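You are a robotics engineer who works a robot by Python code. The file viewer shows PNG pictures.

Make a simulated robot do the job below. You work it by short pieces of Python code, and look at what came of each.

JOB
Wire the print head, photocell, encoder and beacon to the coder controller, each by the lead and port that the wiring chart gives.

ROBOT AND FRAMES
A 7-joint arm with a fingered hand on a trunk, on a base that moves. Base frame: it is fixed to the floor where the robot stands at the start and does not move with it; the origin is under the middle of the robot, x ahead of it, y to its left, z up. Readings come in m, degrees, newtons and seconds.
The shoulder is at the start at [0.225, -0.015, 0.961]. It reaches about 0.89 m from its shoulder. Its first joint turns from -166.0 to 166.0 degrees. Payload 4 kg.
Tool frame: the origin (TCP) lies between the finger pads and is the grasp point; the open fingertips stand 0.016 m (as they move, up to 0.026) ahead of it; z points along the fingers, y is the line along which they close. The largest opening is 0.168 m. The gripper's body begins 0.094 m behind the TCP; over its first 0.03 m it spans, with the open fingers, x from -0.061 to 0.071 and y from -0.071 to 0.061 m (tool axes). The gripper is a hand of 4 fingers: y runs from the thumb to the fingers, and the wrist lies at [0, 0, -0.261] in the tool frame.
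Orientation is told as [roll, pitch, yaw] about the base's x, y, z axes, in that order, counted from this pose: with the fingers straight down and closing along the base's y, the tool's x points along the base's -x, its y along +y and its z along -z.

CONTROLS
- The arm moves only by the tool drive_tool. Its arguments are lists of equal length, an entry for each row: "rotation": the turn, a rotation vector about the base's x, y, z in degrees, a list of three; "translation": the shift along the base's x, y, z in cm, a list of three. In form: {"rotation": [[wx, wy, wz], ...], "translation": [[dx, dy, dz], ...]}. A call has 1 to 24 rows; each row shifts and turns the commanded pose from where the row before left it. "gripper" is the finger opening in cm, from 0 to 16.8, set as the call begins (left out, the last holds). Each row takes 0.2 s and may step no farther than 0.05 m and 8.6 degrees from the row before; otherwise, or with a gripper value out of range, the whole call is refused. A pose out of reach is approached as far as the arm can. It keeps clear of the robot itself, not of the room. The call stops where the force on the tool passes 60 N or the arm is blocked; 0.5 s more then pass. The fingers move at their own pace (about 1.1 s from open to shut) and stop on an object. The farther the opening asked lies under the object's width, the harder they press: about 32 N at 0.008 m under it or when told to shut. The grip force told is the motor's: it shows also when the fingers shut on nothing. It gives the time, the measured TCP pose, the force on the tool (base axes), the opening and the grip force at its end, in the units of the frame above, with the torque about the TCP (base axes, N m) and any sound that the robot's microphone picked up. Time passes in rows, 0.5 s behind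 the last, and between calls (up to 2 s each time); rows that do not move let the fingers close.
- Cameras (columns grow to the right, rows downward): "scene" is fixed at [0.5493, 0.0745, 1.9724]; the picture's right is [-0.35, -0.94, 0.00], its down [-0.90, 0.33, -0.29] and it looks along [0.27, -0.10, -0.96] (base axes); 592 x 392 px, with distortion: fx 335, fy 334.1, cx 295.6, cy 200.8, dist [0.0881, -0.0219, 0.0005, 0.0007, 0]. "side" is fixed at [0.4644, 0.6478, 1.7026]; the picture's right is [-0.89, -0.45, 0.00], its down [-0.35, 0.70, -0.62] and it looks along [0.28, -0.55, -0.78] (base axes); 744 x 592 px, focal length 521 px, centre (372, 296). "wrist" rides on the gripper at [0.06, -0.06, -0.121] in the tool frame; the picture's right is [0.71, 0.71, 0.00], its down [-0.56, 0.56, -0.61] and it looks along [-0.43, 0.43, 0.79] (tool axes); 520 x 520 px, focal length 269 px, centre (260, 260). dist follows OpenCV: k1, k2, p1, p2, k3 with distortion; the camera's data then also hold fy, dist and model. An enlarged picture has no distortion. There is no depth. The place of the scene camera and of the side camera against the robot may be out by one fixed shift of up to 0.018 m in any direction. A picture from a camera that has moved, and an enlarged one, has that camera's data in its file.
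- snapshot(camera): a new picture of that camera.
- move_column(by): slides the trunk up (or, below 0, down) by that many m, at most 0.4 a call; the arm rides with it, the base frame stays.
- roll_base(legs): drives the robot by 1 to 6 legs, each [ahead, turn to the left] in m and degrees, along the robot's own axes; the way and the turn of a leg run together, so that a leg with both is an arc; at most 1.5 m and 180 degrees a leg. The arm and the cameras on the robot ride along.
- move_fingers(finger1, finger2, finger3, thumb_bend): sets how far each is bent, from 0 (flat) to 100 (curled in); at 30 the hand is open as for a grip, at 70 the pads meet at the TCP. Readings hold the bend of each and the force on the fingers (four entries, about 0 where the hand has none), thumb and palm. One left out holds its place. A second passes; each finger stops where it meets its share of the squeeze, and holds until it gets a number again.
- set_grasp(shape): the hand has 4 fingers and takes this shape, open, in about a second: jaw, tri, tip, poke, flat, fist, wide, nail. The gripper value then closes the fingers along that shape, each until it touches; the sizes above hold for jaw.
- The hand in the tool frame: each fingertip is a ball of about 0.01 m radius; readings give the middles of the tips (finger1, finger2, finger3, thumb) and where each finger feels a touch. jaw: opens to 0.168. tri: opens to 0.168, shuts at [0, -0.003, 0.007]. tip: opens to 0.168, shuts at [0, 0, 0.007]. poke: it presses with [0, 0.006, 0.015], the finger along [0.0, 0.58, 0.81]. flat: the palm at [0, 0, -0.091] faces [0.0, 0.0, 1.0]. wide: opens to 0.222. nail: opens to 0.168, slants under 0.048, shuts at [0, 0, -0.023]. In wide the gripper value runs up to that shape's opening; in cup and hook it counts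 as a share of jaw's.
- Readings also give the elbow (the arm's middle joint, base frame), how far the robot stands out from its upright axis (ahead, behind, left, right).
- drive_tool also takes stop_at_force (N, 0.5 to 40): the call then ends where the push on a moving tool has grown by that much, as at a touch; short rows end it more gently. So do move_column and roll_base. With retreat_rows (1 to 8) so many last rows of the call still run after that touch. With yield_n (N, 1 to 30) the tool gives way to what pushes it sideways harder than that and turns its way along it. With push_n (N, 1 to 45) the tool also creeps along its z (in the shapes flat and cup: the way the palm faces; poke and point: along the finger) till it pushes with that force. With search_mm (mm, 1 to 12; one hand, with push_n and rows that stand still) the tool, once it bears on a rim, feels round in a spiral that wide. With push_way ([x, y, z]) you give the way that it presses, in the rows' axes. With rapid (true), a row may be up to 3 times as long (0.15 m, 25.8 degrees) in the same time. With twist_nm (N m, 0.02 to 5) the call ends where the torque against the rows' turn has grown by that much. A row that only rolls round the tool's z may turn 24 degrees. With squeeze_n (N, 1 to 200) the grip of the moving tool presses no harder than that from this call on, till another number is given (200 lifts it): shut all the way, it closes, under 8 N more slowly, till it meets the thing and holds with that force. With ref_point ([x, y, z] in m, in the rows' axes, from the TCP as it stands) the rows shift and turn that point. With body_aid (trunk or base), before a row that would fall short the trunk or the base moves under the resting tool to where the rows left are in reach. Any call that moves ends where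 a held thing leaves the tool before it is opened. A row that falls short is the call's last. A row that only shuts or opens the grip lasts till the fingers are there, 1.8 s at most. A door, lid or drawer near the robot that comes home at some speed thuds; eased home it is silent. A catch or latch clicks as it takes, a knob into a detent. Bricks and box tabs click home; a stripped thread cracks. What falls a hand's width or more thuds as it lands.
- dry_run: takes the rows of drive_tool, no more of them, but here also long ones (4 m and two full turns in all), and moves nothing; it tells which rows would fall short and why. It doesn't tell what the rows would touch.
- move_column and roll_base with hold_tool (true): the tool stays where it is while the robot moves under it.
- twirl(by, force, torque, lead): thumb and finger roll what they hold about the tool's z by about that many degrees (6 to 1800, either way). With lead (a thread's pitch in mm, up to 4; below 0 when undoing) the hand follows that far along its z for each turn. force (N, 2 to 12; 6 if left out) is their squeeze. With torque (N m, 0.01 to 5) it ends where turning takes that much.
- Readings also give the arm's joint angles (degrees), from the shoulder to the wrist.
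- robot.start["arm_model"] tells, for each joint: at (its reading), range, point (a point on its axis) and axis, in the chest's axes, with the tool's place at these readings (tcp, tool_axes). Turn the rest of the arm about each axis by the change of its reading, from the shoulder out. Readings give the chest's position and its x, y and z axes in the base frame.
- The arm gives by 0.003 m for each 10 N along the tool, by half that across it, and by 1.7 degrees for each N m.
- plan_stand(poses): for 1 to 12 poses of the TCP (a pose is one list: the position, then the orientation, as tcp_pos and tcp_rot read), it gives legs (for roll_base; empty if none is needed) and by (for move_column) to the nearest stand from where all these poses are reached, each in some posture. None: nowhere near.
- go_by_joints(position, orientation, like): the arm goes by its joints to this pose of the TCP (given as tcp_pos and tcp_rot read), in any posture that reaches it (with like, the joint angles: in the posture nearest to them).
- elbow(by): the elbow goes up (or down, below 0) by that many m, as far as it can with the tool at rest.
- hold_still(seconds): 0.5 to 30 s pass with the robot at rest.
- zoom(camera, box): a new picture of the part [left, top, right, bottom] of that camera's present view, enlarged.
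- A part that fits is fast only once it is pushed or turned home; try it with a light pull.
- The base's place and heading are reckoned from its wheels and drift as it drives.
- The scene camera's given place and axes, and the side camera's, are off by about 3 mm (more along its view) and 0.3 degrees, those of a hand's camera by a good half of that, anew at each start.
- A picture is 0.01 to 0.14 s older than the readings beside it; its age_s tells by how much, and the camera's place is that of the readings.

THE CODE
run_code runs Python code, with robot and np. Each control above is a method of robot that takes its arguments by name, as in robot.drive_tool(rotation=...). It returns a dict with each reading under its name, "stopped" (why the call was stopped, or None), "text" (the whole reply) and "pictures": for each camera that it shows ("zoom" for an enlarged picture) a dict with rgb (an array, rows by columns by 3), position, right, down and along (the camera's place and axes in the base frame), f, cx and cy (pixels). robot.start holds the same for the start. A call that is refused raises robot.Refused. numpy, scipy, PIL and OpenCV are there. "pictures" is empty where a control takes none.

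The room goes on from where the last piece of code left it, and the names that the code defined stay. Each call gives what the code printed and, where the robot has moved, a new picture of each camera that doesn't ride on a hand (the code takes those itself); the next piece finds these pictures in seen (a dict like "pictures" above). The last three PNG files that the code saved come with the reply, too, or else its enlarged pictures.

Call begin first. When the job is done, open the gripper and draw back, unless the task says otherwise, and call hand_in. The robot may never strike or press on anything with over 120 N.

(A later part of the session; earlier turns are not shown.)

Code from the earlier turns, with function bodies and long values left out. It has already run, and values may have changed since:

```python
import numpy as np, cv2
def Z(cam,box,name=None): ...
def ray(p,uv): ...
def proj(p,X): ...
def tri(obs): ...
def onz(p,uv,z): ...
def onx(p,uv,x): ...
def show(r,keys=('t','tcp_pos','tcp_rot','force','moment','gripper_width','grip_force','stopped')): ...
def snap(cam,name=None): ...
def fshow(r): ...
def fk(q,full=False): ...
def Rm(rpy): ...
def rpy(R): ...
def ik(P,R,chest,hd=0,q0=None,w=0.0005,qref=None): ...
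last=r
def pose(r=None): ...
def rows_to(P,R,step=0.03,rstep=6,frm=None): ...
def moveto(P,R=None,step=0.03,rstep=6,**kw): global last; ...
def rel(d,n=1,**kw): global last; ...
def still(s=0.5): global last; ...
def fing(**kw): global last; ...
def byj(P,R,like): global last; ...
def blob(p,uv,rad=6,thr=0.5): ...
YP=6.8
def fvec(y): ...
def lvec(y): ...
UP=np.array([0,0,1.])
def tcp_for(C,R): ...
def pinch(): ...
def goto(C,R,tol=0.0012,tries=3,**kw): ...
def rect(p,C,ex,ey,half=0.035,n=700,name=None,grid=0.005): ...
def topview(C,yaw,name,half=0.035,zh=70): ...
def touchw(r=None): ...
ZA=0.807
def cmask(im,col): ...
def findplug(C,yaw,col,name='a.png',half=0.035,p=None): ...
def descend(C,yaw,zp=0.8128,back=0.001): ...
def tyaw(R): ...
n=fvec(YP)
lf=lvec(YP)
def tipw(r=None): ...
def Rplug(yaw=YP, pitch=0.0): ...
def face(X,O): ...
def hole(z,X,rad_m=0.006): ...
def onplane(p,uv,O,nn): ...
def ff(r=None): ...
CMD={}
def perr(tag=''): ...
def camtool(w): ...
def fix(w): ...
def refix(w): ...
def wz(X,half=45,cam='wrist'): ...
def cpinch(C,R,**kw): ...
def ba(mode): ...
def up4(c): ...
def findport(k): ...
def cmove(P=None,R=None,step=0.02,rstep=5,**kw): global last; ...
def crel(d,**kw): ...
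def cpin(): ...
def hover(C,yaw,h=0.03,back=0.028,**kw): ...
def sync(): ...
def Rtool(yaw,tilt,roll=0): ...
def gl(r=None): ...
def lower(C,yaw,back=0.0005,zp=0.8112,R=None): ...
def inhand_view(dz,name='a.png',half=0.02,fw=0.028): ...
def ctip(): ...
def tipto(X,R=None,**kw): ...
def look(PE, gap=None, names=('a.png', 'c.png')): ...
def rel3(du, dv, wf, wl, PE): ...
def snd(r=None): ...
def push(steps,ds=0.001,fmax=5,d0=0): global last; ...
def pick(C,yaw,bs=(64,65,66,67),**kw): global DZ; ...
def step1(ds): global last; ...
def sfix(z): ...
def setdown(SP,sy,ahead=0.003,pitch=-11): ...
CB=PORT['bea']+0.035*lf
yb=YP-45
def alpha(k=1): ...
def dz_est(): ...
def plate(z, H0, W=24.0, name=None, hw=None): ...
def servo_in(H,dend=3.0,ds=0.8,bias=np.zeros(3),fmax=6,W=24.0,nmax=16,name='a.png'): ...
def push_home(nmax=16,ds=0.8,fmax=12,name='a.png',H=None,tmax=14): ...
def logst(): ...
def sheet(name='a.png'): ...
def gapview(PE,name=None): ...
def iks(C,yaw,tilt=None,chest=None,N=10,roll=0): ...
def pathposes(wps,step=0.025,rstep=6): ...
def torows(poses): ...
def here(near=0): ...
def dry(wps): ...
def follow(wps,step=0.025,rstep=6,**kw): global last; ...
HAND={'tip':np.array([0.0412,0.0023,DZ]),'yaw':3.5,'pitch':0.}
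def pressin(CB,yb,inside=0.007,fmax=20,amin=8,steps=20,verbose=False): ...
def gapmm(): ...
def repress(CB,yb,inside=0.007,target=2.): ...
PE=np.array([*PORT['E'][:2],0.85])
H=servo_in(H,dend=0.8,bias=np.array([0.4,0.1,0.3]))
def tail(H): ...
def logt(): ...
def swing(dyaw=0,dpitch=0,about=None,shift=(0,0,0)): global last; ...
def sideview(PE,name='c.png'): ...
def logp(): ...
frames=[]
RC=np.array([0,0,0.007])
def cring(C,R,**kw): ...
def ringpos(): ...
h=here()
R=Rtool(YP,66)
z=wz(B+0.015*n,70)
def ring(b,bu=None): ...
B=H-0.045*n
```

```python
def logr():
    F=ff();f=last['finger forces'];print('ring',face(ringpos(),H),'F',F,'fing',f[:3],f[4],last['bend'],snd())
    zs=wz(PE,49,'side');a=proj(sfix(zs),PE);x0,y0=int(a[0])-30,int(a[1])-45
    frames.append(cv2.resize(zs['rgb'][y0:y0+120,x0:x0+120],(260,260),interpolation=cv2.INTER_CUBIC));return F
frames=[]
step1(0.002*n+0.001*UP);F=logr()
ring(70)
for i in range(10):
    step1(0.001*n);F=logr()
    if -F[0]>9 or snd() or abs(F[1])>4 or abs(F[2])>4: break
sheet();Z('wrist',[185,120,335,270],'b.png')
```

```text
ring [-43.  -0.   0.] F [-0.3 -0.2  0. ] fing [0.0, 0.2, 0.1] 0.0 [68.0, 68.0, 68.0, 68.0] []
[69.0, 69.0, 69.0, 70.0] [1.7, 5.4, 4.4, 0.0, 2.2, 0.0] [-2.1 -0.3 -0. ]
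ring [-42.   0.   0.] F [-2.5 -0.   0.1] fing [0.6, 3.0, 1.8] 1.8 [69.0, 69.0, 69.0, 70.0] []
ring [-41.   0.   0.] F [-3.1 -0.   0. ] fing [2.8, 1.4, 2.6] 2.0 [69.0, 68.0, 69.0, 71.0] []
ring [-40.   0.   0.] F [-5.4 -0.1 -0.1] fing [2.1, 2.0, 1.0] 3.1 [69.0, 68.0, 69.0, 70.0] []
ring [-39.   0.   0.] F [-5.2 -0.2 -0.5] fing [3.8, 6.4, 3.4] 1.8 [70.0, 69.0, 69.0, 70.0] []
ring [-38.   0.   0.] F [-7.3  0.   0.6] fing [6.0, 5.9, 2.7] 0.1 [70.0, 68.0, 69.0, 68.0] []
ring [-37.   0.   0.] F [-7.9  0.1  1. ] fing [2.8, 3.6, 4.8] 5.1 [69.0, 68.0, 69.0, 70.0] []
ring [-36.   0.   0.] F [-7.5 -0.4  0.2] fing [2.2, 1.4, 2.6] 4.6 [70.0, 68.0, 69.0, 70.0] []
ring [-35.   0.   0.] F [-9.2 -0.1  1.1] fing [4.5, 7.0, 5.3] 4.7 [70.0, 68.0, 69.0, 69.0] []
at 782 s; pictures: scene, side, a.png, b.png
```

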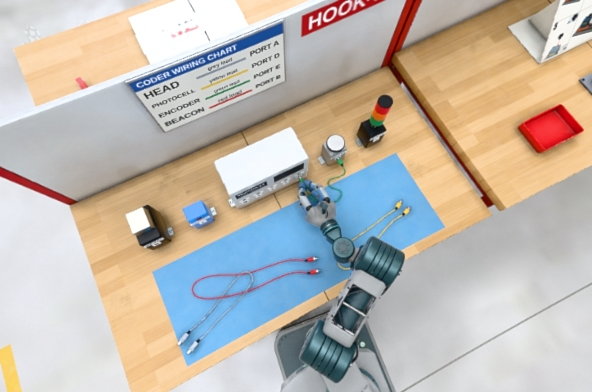

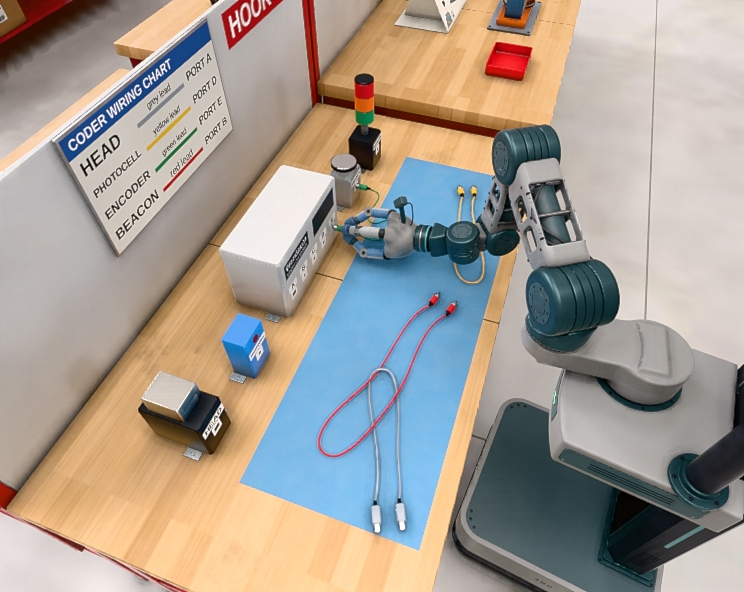

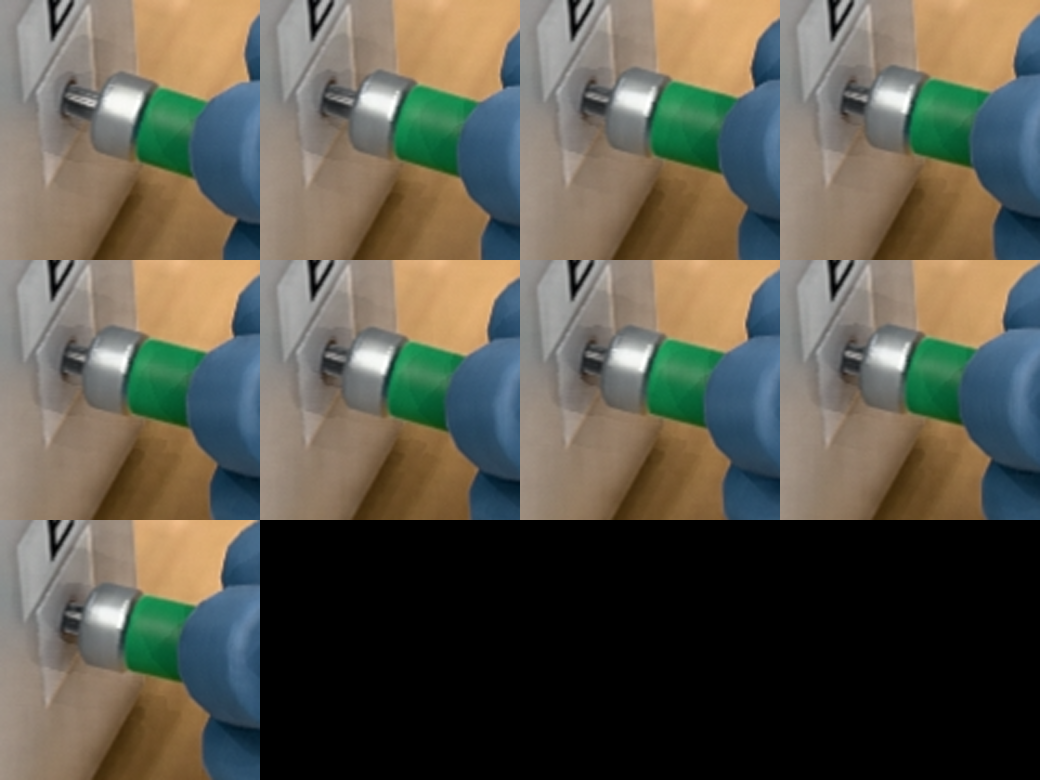

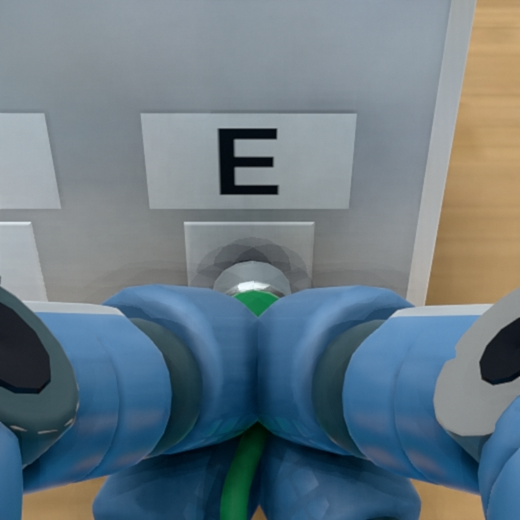

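```python
frames=[]
step1(0.0005*n+0.001*lf-0.0005*UP);F=logr()
for i in range(11):
    step1(0.001*n);F=logr()
    if -F[0]>19 or abs(F[1])>5 or abs(F[2])>5: break
sheet();Z('wrist',[185,120,335,270],'b.png')
```

```text
ring [-34.5   1.   -0.5] F [-8.4 -0.3  1.6] fing [3.8, 7.3, 4.3] 0.3 [70.0, 69.0, 69.0, 67.0] []
ring [-33.5   1.   -0.5] F [-7.6 -0.2  1.4] fing [3.8, 4.9, 2.3] 0.2 [70.0, 68.0, 69.0, 69.0] ['heard: snap']
ring [-32.5   1.   -0.5] F [-9.2 -0.5  1. ] fing [8.0, 2.1, 4.0] 3.7 [70.0, 68.0, 69.0, 70.0] []
ring [-31.5   1.   -0.5] F [-9.6 -0.8  1.3] fing [10.8, 0.7, 2.9] 1.8 [70.0, 68.0, 69.0, 70.0] []
ring [-30.5   1.   -0.5] F [-13.   -0.1   2.3] fing [5.1, 7.4, 4.7] 5.1 [70.0, 68.0, 69.0, 70.0] []
ring [-29.5   1.   -0.5] F [-14.1  -0.    2.1] fing [10.9, 6.5, 4.3] 2.8 [70.0, 68.0, 69.0, 70.0] []
ring [-28.5   1.   -0.5] F [-15.7   1.    1. ] fing [9.4, 4.2, 5.8] 7.1 [70.0, 69.0, 69.0, 69.0] []
ring [-27.5   1.   -0.5] F [-21.6   0.9   3.6] fing [19.2, 5.5, 5.2] 8.5 [70.0, 68.0, 68.0, 70.0] []
at 792 s; pictures: scene, side, a.png, b.png
```

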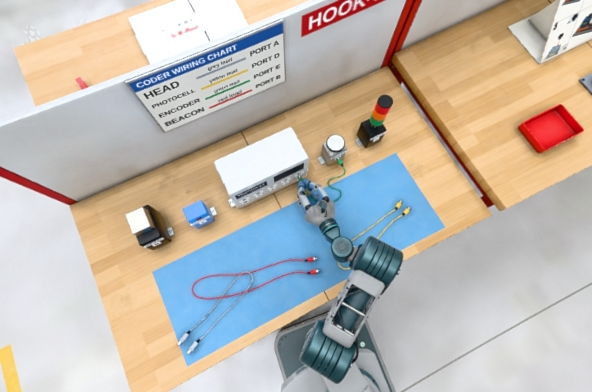

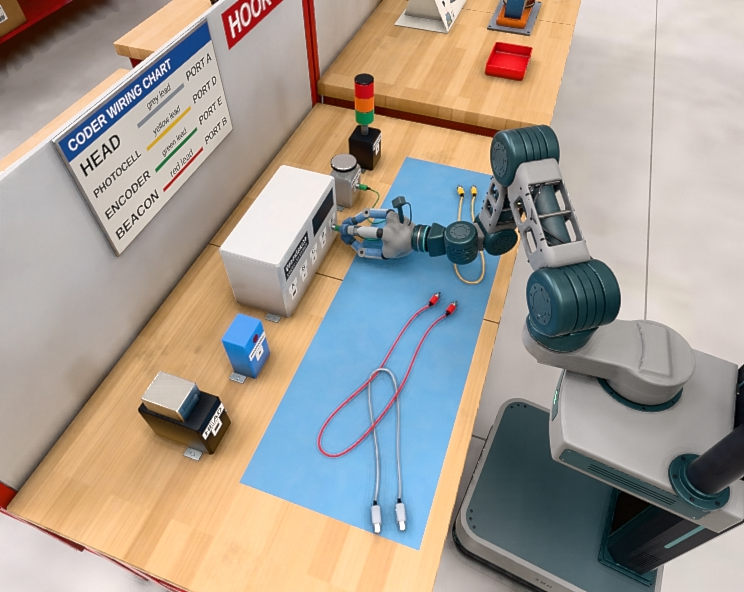

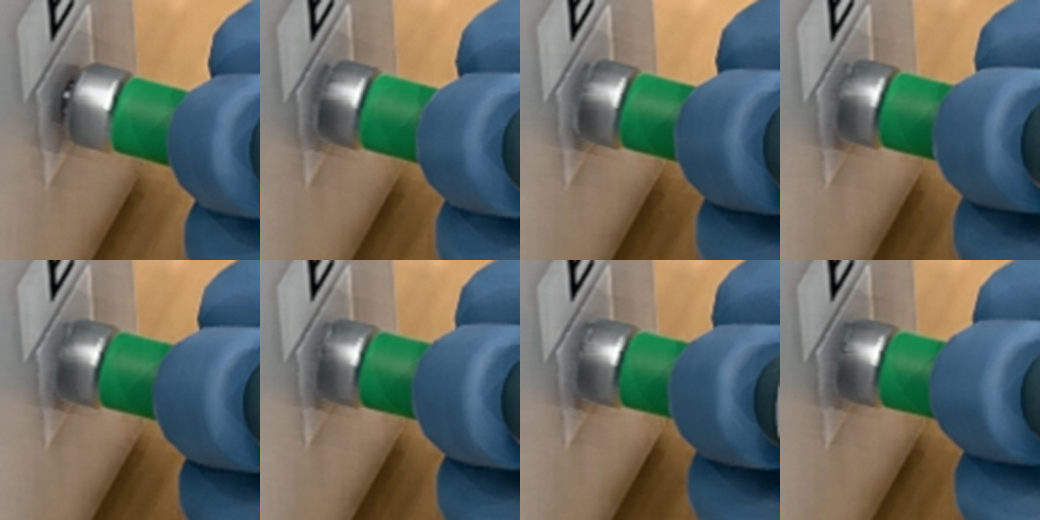

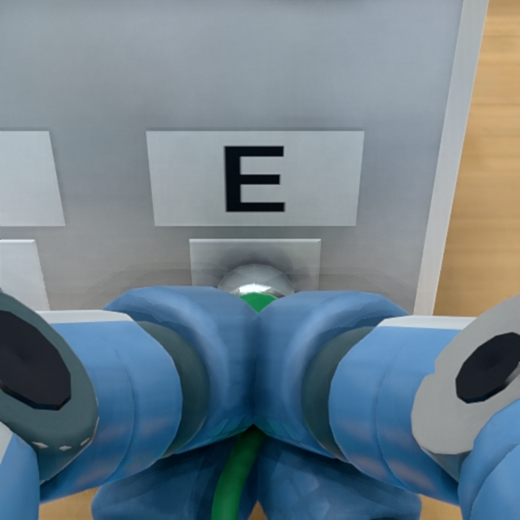

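```python
frames=[]
step1(-0.005*n);F=logr()
for i in range(5):
    step1(-0.0015*n);F=logr()
    if F[0]>2.5: break
ring(66)
cring(H-0.047*n+0.002*UP,Rtool(YP,68),step=0.003,rstep=3);ring(62)
cring(H-0.052*n+0.035*UP,Rtool(YP,62),step=0.006,rstep=3);print(ff())
cring(H-0.06*n+0.07*UP,Rtool(YP,48),step=0.012,rstep=4)
sheet();zs=sideview(PE);snap('wrist','b.png')
```

```text
ring [-32.5   1.   -0.5] F [-10.2  -1.7   3.4] fing [14.1, 5.0, 4.0] 4.9 [70.0, 68.0, 69.0, 70.0] []
ring [-34.    1.   -0.5] F [-2.2 -0.6 -0.3] fing [1.8, 3.8, 3.1] 4.8 [67.0, 69.0, 70.0, 69.0] []
ring [-35.5   1.   -0.5] F [-1.5 -0.8  0.6] fing [2.9, 3.3, 2.7] 5.3 [69.0, 68.0, 70.0, 70.0] []
ring [-37.    1.   -0.5] F [-0.8 -0.6  1.9] fing [5.1, 5.2, 2.2] 0.6 [69.0, 68.0, 69.0, 69.0] []
ring [-38.5   1.   -0.5] F [ 1.6 -1.1  1.2] fing [4.6, 4.8, 2.1] 0.6 [69.0, 68.0, 69.0, 69.0] []
ring [-40.    1.   -0.5] F [ 4.4 -1.2  0.9] fing [3.7, 3.9, 2.0] 0.5 [69.0, 68.0, 69.0, 69.0] []
[66.0, 66.0, 66.0, 65.0] [0.0, 0.0, 0.0, 0.0, 0.0, 0.0] [ 1.4 -0.1  0.6]
[62.0, 62.0, 62.0, 62.0] [0.0, 0.1, 0.0, 0.0, 0.1, 0.0] [ 0.   0.1 -0.4]
[-0.7  0.4 -0.6]
at 805 s; pictures: scene, side, a.png, c.png, b.png
```

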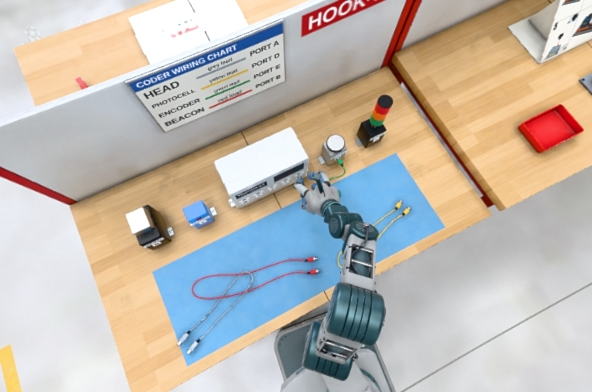

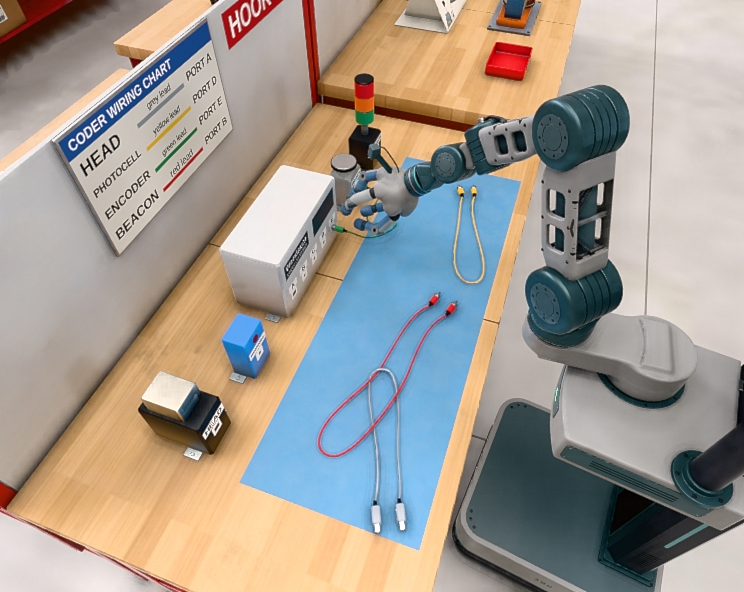

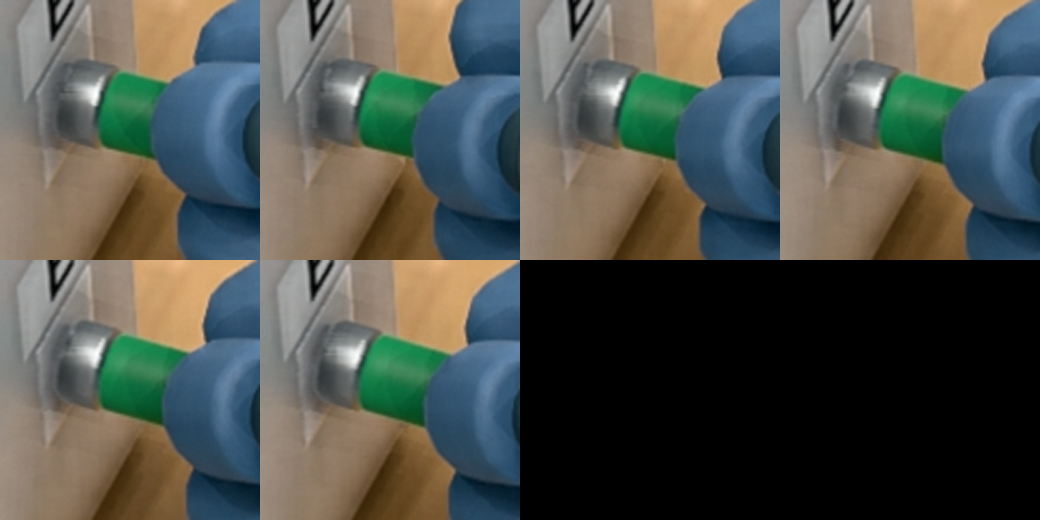

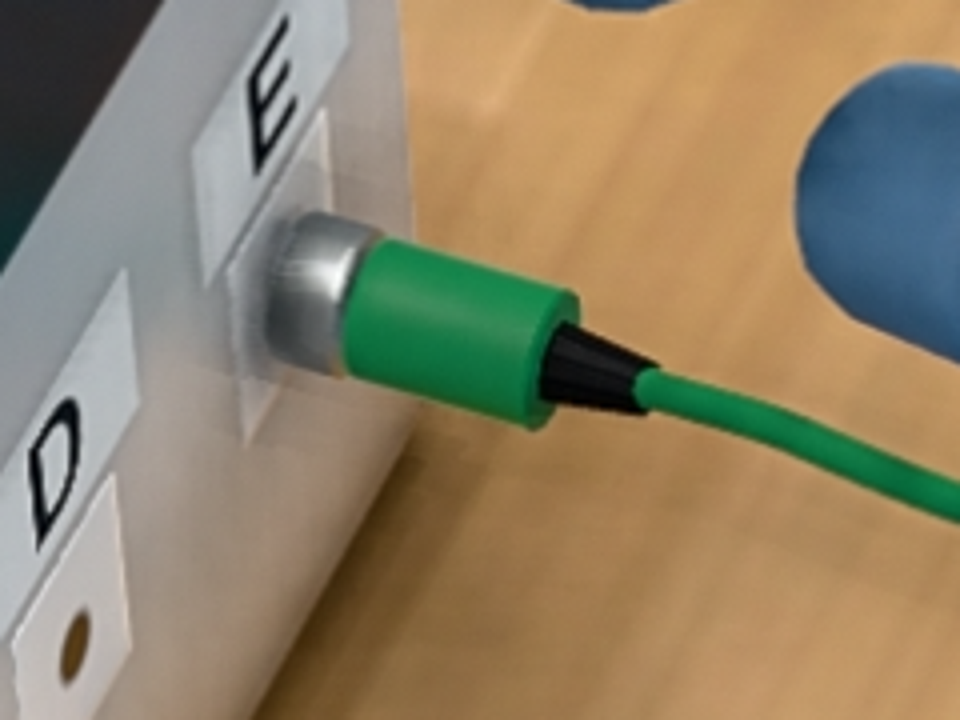

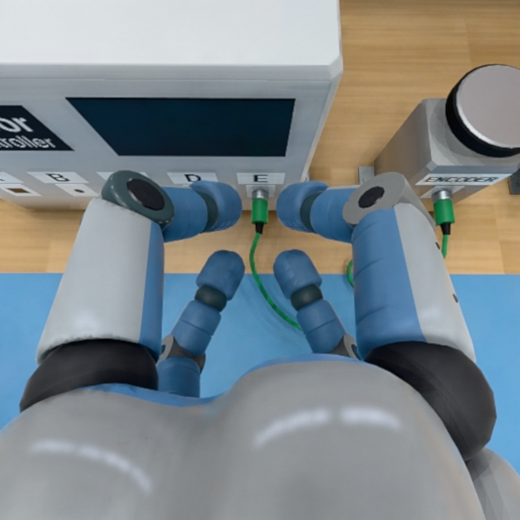

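```python
def curl():
    fing(finger2=100);still(0.7);fing(finger3=89);still(0.5);print(last['bend'],last['finger forces'])
def uncurl():
    fing(finger3=62);fing(finger2=62);still(0.7);print(last['bend'])
h=here();follow([h,(np.array([0.82,-0.12,0.95]),0,45)]);curl()
Y1=np.array([0.74,-0.385,ZA]);Y2=np.array([0.705,-0.40,ZA])
wps=[here(),(np.array([0.76,-0.28,0.93]),-40,45),(Y1+[0,0,0.06]-0.03*fvec(-62),-62,45)]
dry(wps);follow(wps);sync()
snap('wrist','b.png')
Y1,y1=findplug(Y1,-62,'y',half=0.05);print(Y1,y1)
```

```text
[-9.5, 53.2, -0.2, 135.7, -29.8, 7.6, 105.0]
[62.0, 100.0, 87.0, 62.0] [0.0, 0.1, 0.0, 0.1, 0.1, 0.0]
every row is in reach
fingertips at the last pose, as now bent (base frame): [[0.711, -0.371, 0.869], [0.721, -0.314, 0.912], [0.704, -0.344, 0.887], [0.744, -0.353, 0.87]]
[-15.5, 57.1, 22.7, 124.9, 14.1, -10.5, 152.2]
width 0.0099 len 0.0155 off [0.0094 0.0042] dyaw -21.5
[ 0.7337 -0.3931  0.807 ] -83.5
at 813 s; pictures: scene, side, b.png, a.png
```

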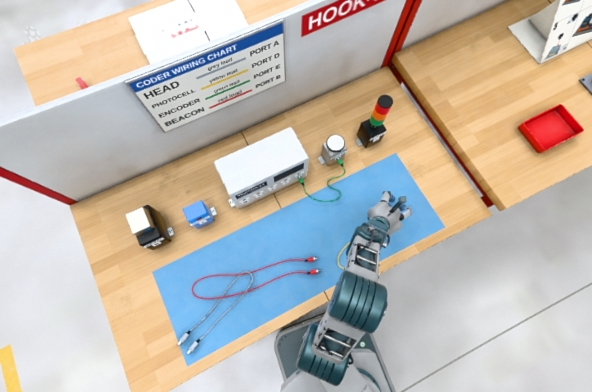

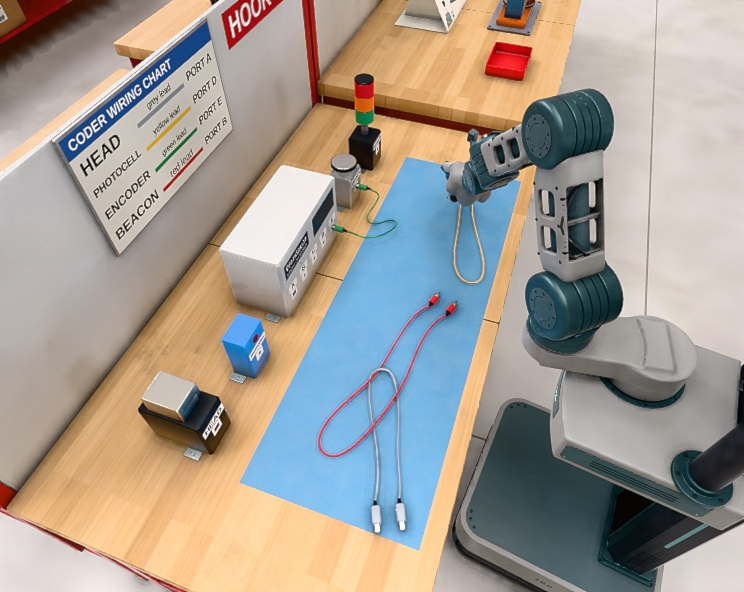

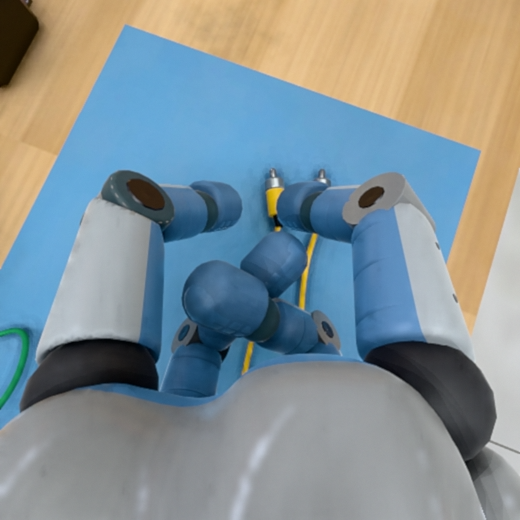

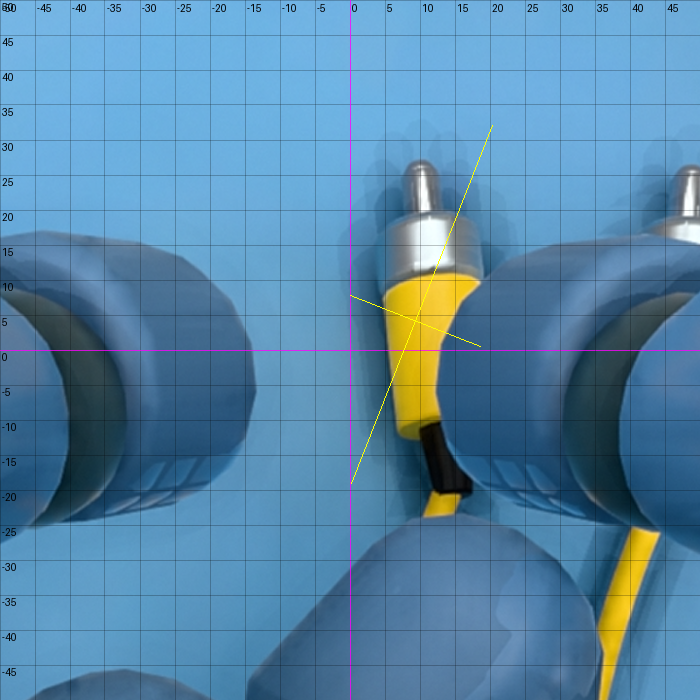

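```python
Y1=np.array([0.74,-0.385,ZA])-0.0125*lvec(-62)-0.001*fvec(-62);y1=-56
hover(Y1,y1,h=0.03,back=0.02,step=0.01)
Y1,y1=findplug(Y1,y1,'y');print(Y1,y1,last['joint angles'])
```

```text
width 0.0136 len 0.0217 off [-0.0009  0.0007] dyaw 1.0
[ 0.7296 -0.3901  0.807 ] -55.0 [-10.0, 58.8, 25.4, 127.8, 5.6, -17.9, 141.8]
at 814 s; pictures: scene, side, a.png
```

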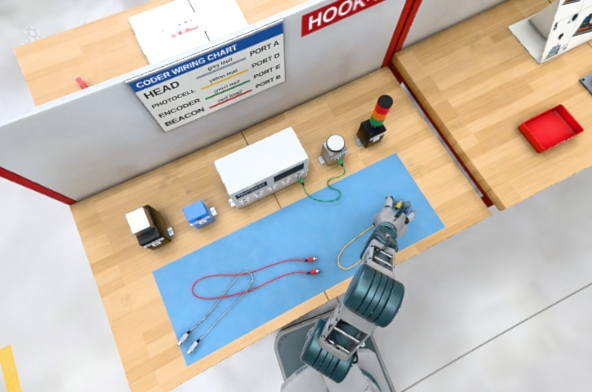

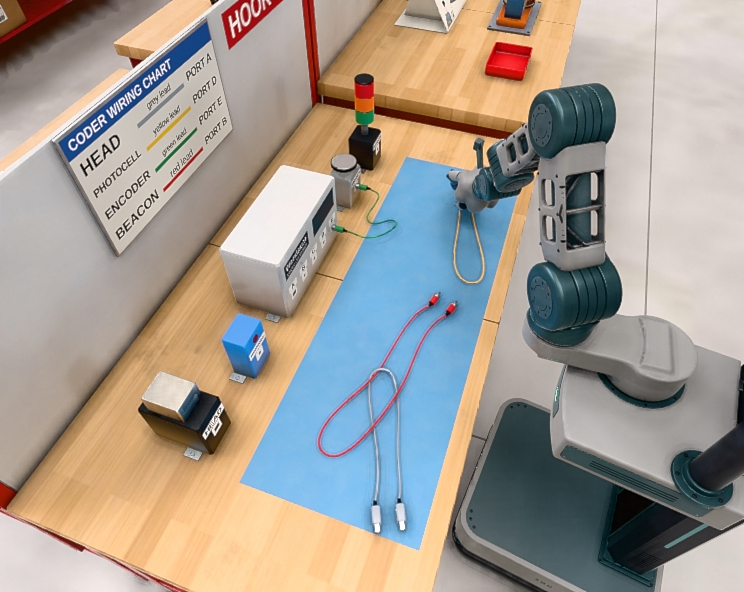

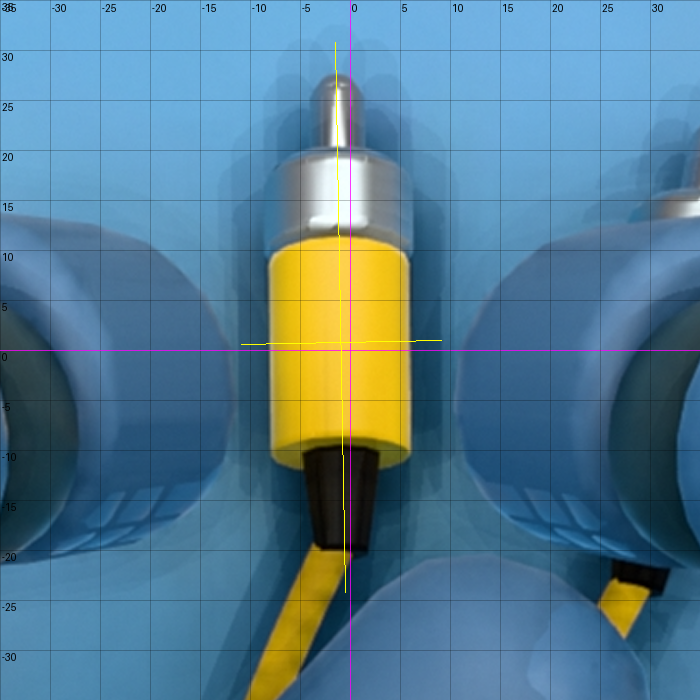

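```python
pick(Y1,y1,bs=(64,65,66),back=0.001,zp=0.8108)
crel([0,0,0.02],step=0.005);gl()
DZ=dz_est();inhand_view(DZ,'a.png');snap('wrist','b.png')
```

```text
offset [-0.9 -0.8 -0.3] [0.8 0.6 0.5]
bend [62.0, 62.0] f1 [26.4  6.9] th [-27.    6.9] F [0.0, 0.0, 0.1, 0.0, 0.0, 0.0] zw 0.8149 0.8153 W [ 0.1 -0.4  0.5]
bend [64.0, 64.0] f1 [23.1  7.3] th [-21.8   7.2] F [0.0, 0.0, 0.1, 0.0, 0.0, 0.0] zw 0.8132 0.8121 W [ 0.5  0.2 -0.1]
bend [65.0, 65.0] f1 [20.8  5.7] th [-18.7   7. ] F [2.3, 0.1, 0.0, 0.1, 2.5, 0.0] zw 0.8134 0.8112 | t0 [ 0.2  7.8 -4.1] | t3 [ 0.  -6.5 -0.8] W [ 1.4 -0.1  1.3]
bend [65.0, 65.0] f1 [18.9  8. ] th [-17.    6.2] F [7.2, 0.1, 0.0, 0.0, 7.0, 0.0] zw 0.8113 0.8115 | t0 [-0.6  5.9 -3.1] | t3 [ 0.4 -6.2 -1.7] W [ 1.1 -0.8  2.4]
bend [65.0, 65.0] f1 [20.5  7.5] th [-17.    6.2] F [6.8, 0.0, 0.0, 0.0, 6.5, 0.0] zw 0.8209 0.8195 | t0 [-1.8  6.6 -3.2] | t3 [ 0.2 -7.4 -2.3] W [0.5 0.6 0.6]
bend [65.0, 65.0] f1 [20.5  7.5] th [-17.    6.2] F [6.8, 0.0, 0.0, 0.0, 6.5, 0.0] zw 0.8413 0.8399 | t0 [-0.9  7.1 -3.8] | t3 [ 0.2 -6.7 -1.9] W [-0.4 -0.2 -0.3]
pad mid [ 0.0144 -0.001   0.0047] alpha 21.6
at 826 s; pictures: scene, side, a.png, b.png
```

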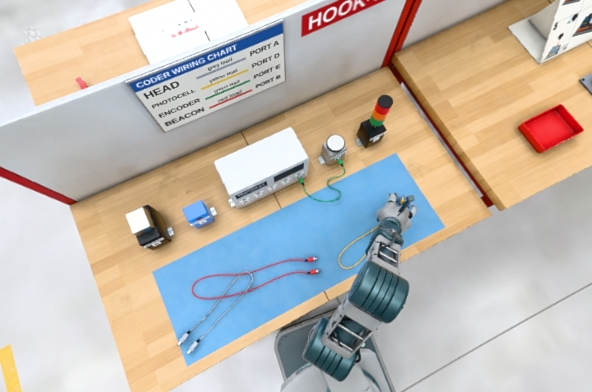

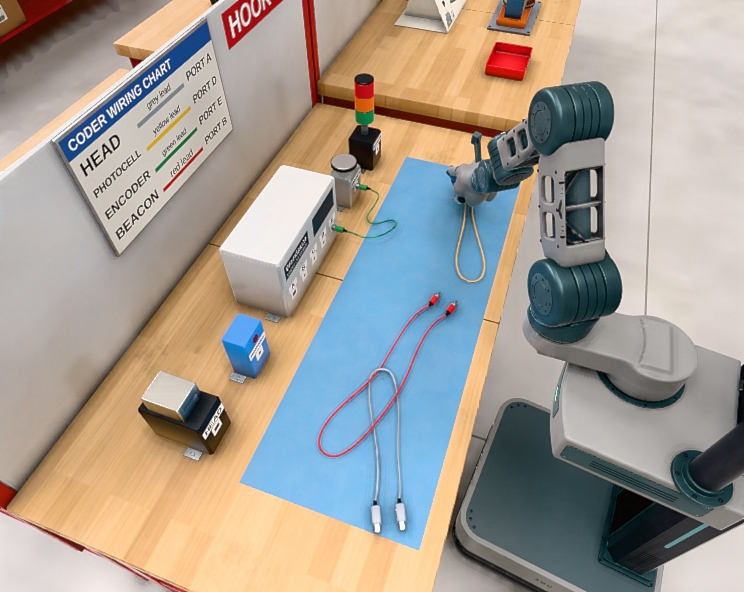

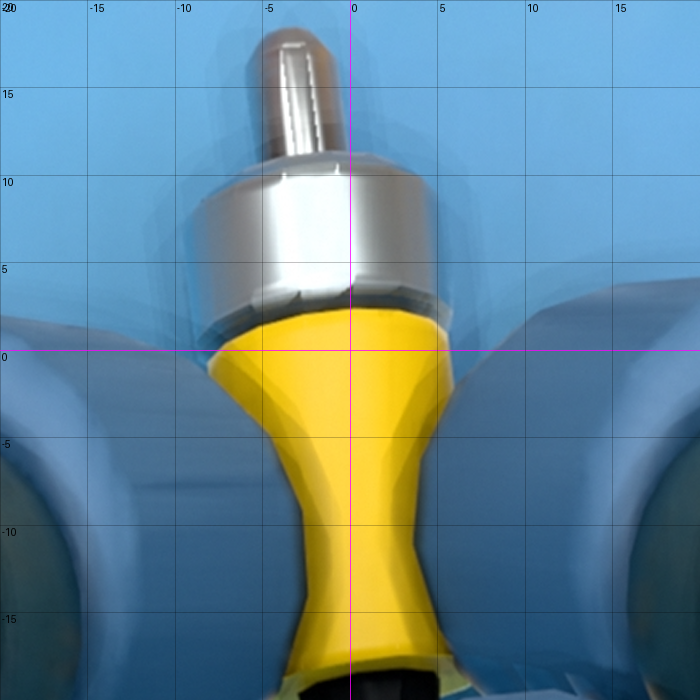

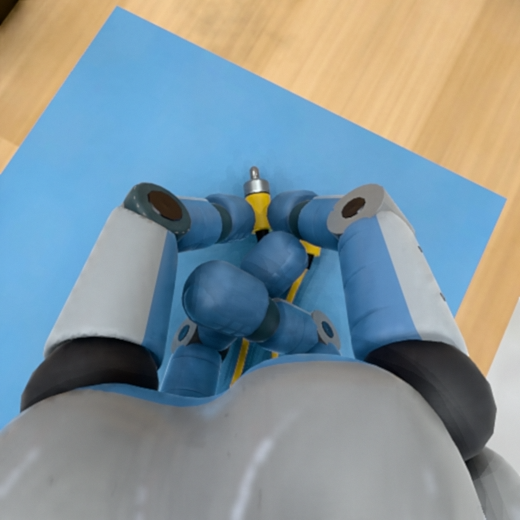

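```python
HAND.update(tip=np.array([0.0455,0.0035,DZ]),yaw=6,pitch=0.)
G=CB-0.03*fvec(yb)+[0,0,0.035]
wps=[here(),(np.array([0.78,-0.37,0.90]),-50,45),(G,yb-6,45)]
follow(wps,step=0.015,rstep=4);gl();sync()
Z('wrist',[185,95,335,245],'b.png')
pressin(CB,yb)
Z('wrist',[185,95,335,245],'a.png')
```

```text
[-5.5, 33.3, 38.3, 82.4, 12.1, 15.2, 143.7]
bend [65.0, 65.0] f1 [20.5  7.5] th [-17.    6.2] F [6.3, 0.0, 0.0, 0.0, 6.4, 0.0] zw 0.9249 0.9237 | t0 [-1.9  6.9 -4.8] | t3 [ 0.1 -6.2 -2.5] W [-0.4  0.6  0. ]
14.5 meas 14.5 a 24.3 Fm [-0.  -0.  -0.1] [6.4, 0.1, 0.1, 0.0, 6.4, 0.0]
13.5 meas 13.6 a 23.5 Fm [-0.1 -0.1  0.4] [6.6, 0.0, 0.0, 0.0, 6.3, 0.0]
12.5 meas 12.7 a 26.8 Fm [ 0.7 -0.4  1.8] [6.9, 0.0, 0.1, 0.0, 6.1, 0.0]
11.5 meas 12.6 a 28.8 Fm [-0.6 -0.4  3. ] [6.8, 0.0, 0.0, 0.1, 6.7, 0.0]
10.5 meas 12.5 a 27.0 Fm [ 0.4 -0.1  3.7] [7.1, 0.0, 0.0, 0.0, 6.8, 0.0]
9.5 meas 12.4 a 24.9 Fm [-0.3  0.5  4.8] [7.3, 0.0, 0.1, 0.1, 7.6, 0.1]
8.5 meas 12.3 a 25.3 Fm [-1.1  0.2  6.3] [7.6, 0.1, 0.0, 0.0, 8.1, 0.1]
7.5 meas 12.4 a 27.9 Fm [-1.7  0.   7.9] [7.9, 0.0, 0.0, 0.1, 8.4, 0.0]
6.5 meas 12.3 a 22.5 Fm [-2.8 -0.6  8. ] [8.8, 0.1, 0.0, 0.0, 8.9, 0.0]
stopped in row 4: the held thing left the tool; the commanded pose is now the measured one
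9.0 meas 9.0 a 18.7 Fm [-2.5 -0.1  7.8] [11.6, 0.0, 0.0, 0.0, 11.7, 0.1]
bend [65.0, 64.0] f1 [19.2  7.3] th [-17.7   3.5] F [11.6, 0.0, 0.0, 0.0, 11.7, 0.1] zw 0.8988 0.9008 | t0 [-2.1  5.2 -1.1] | t3 [ 1.9 -5.  -2.4] W [ 0.4 -0.1  0.4]
at 844 s; pictures: scene, side, b.png, a.png
```

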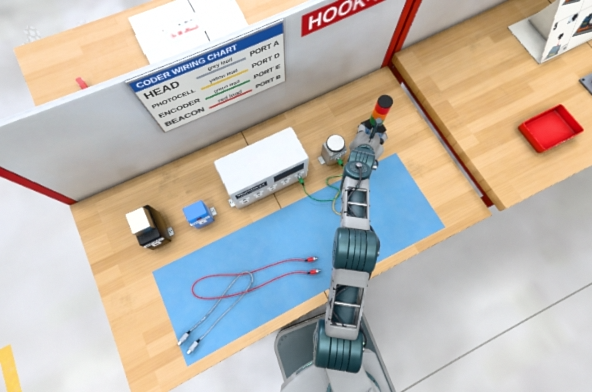

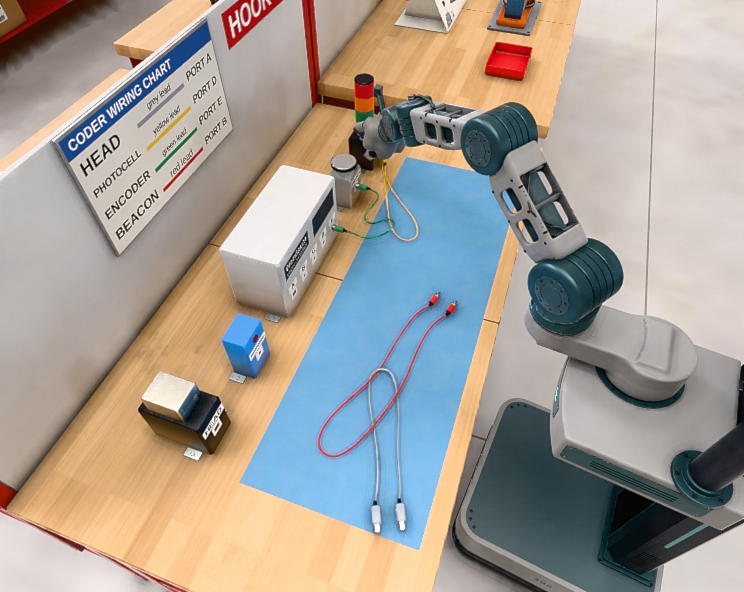

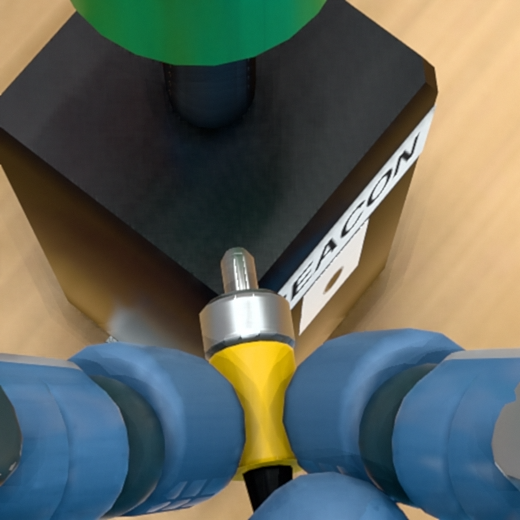

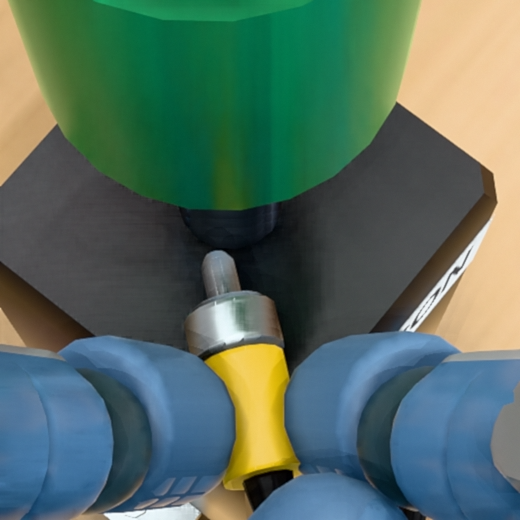

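```python
print(alpha(3));Z('side',[320,110,460,250],'a.png');Z('scene',[300,110,420,230],'b.png');snap('wrist','c.png')
```

```text
16.4
at 845 s; pictures: scene, side, a.png, b.png, c.png
```

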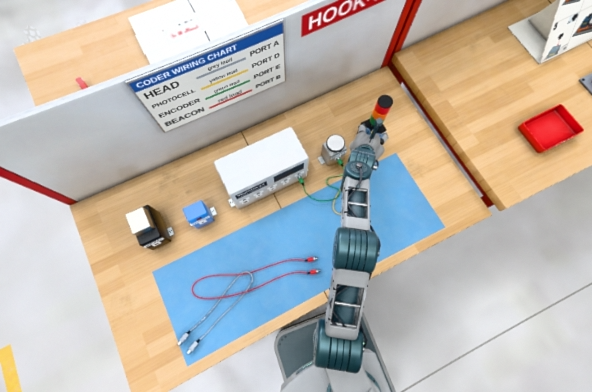

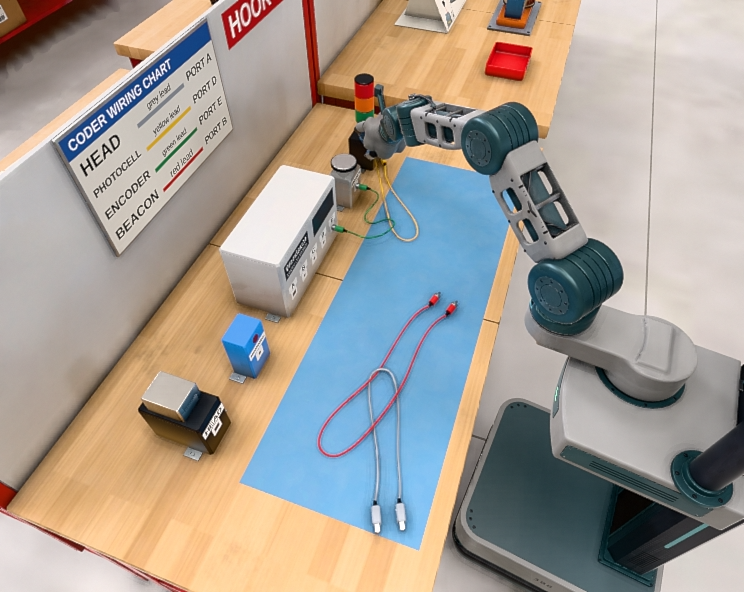

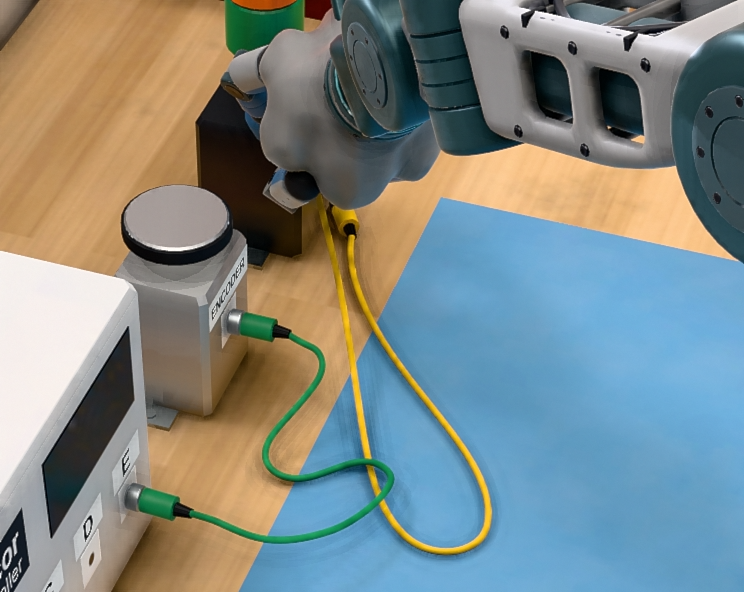

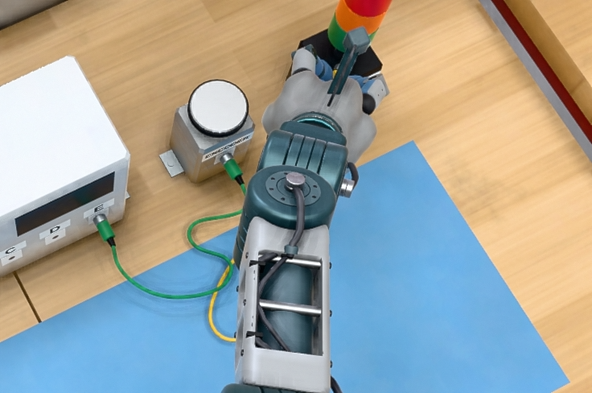

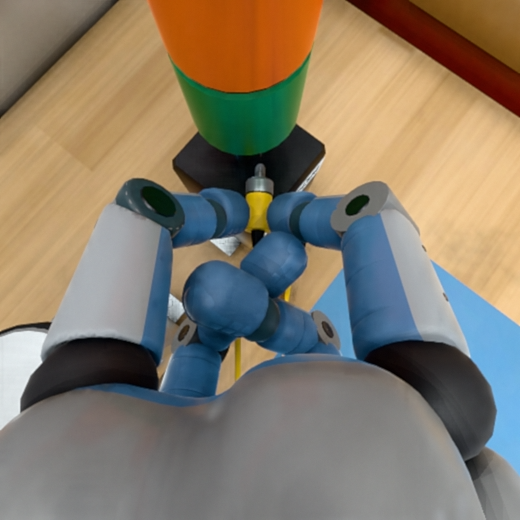

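```python
gl();print(last['text']);Z('wrist',[185,120,335,270],'a.png')
```

```text
bend [64.0, 65.0] f1 [20.9  7.6] th [-18.1   7.7] F [3.7, 0.0, 0.1, 0.0, 3.3, 0.1] zw 0.8997 0.8985 | t0 [-0.   6.7 -1.3] | t3 [ 1.1 -6.5 -0.5] W [ 0.4 -0.4  1.4]
t: 844.8
tcp_pos: [0.9667, -0.3655, 0.8948]
tcp_rot: [-35.8, 30.3, 80.7]
force: [0.0, -0.6, 1.4]
mean force: [-0.17, 0.29, 3.29]
moment: [-0.03, -0.02, -0.03]
gripper_width: 0.0134
grip_force: 3.9
shape: fingers
bend: [64.0, 100.0, 87.0, 65.0]
finger forces: [3.7, 0.0, 0.1, 0.0, 3.3, 0.1]
fingertips: [[0.0209, 0.0007, 0.0076], [0.0001, -0.024, -0.0544], [0.0167, 0.0, -0.0239], [-0.0001, -0.0181, 0.0077]]
touch: [[0.0155, -0.0034, 0.0085], -, -, [0.0048, -0.0138, 0.0088]]
joint angles: [-1.6, 29.1, 47.3, 72.4, 12.2, 15.6, 143.6]
elbow: [0.6075, -0.0964, 1.1858]
trunk travel left (down, up): [-0.52, 0.07]
robot x, y, heading: [0.1884, 0.0012, -0.3]
stands out: [0.823, 0.255, 0.267, 0.406]
chest position: [0.1878, -0.0006, 1.0359]
chest axes: [[1.0, -0.0029, 0.0001], [0.0029, 1.0, -0.0001], [-0.0001, 0.0001, 1.0]]
at 845 s; pictures: a.png
```

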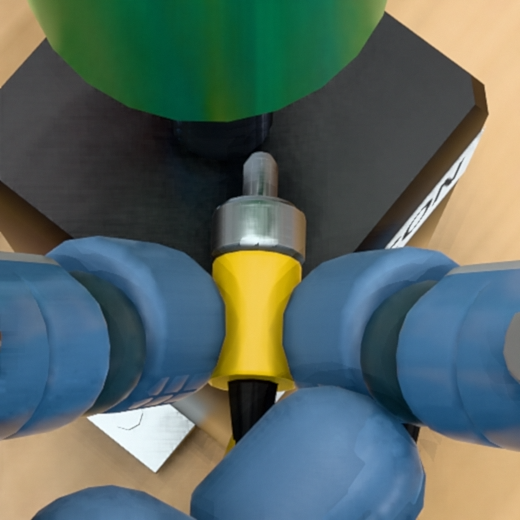

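```python
for i in range(8):
    step1(np.array([0,0,-0.0007]));F=np.array(last['mean force']);a=alpha(2)
    print('%.1f'%(1000*(cpin()[2]-CB[2])),'meas %.1f'%(1000*(pinch()[2]-CB[2])),'a',a,'Fm',np.round(F,1),last['finger forces'])
    if a is None or F[2]>7 or a<2: break
gl();Z('wrist',[185,120,335,270],'a.png')
```

```text
8.3 meas 9.4 a 7.6 Fm [0.8 0.2 3. ] [7.7, 0.0, 0.1, 0.0, 8.3, 0.0]
7.6 meas 9.2 a 5.2 Fm [-0.   0.6  5.3] [8.2, 0.1, 0.0, 0.0, 8.6, 0.1]
6.9 meas 9.2 a 8.6 Fm [0.1 0.3 5.1] [8.1, 0.0, 0.1, 0.0, 8.5, 0.0]
6.2 meas 8.8 a 20.6 Fm [-0.5  0.8  6. ] [6.4, 0.0, 0.1, 0.0, 6.4, 0.0]
5.5 meas 8.8 a 34.1 Fm [-0.7  1.6  5.2] [7.6, 0.0, 0.1, 0.0, 11.1, 0.1]
4.8 meas 8.7 a 30.4 Fm [0.2 1.4 6.6] [7.6, 0.0, 0.1, 0.0, 11.7, 0.0]
4.1 meas 8.7 a 31.4 Fm [-0.1  1.   6.8] [7.6, 0.1, 0.0, 0.0, 11.5, 0.0]
3.4 meas 8.8 a 41.3 Fm [-0.1  0.9  8.7] [7.7, 0.1, 0.1, 0.1, 12.4, 0.0]
bend [65.0, 66.0] f1 [20.   6.3] th [-19.2   6.9] F [7.7, 0.1, 0.1, 0.1, 12.4, 0.0] zw 0.8996 0.8984 | t0 [-0.3  6.4 -2.9] | t3 [ 3.8 -2.4 -4.4] W [-0.3  0.9  7.6]
at 857 s; pictures: scene, side, a.png
```

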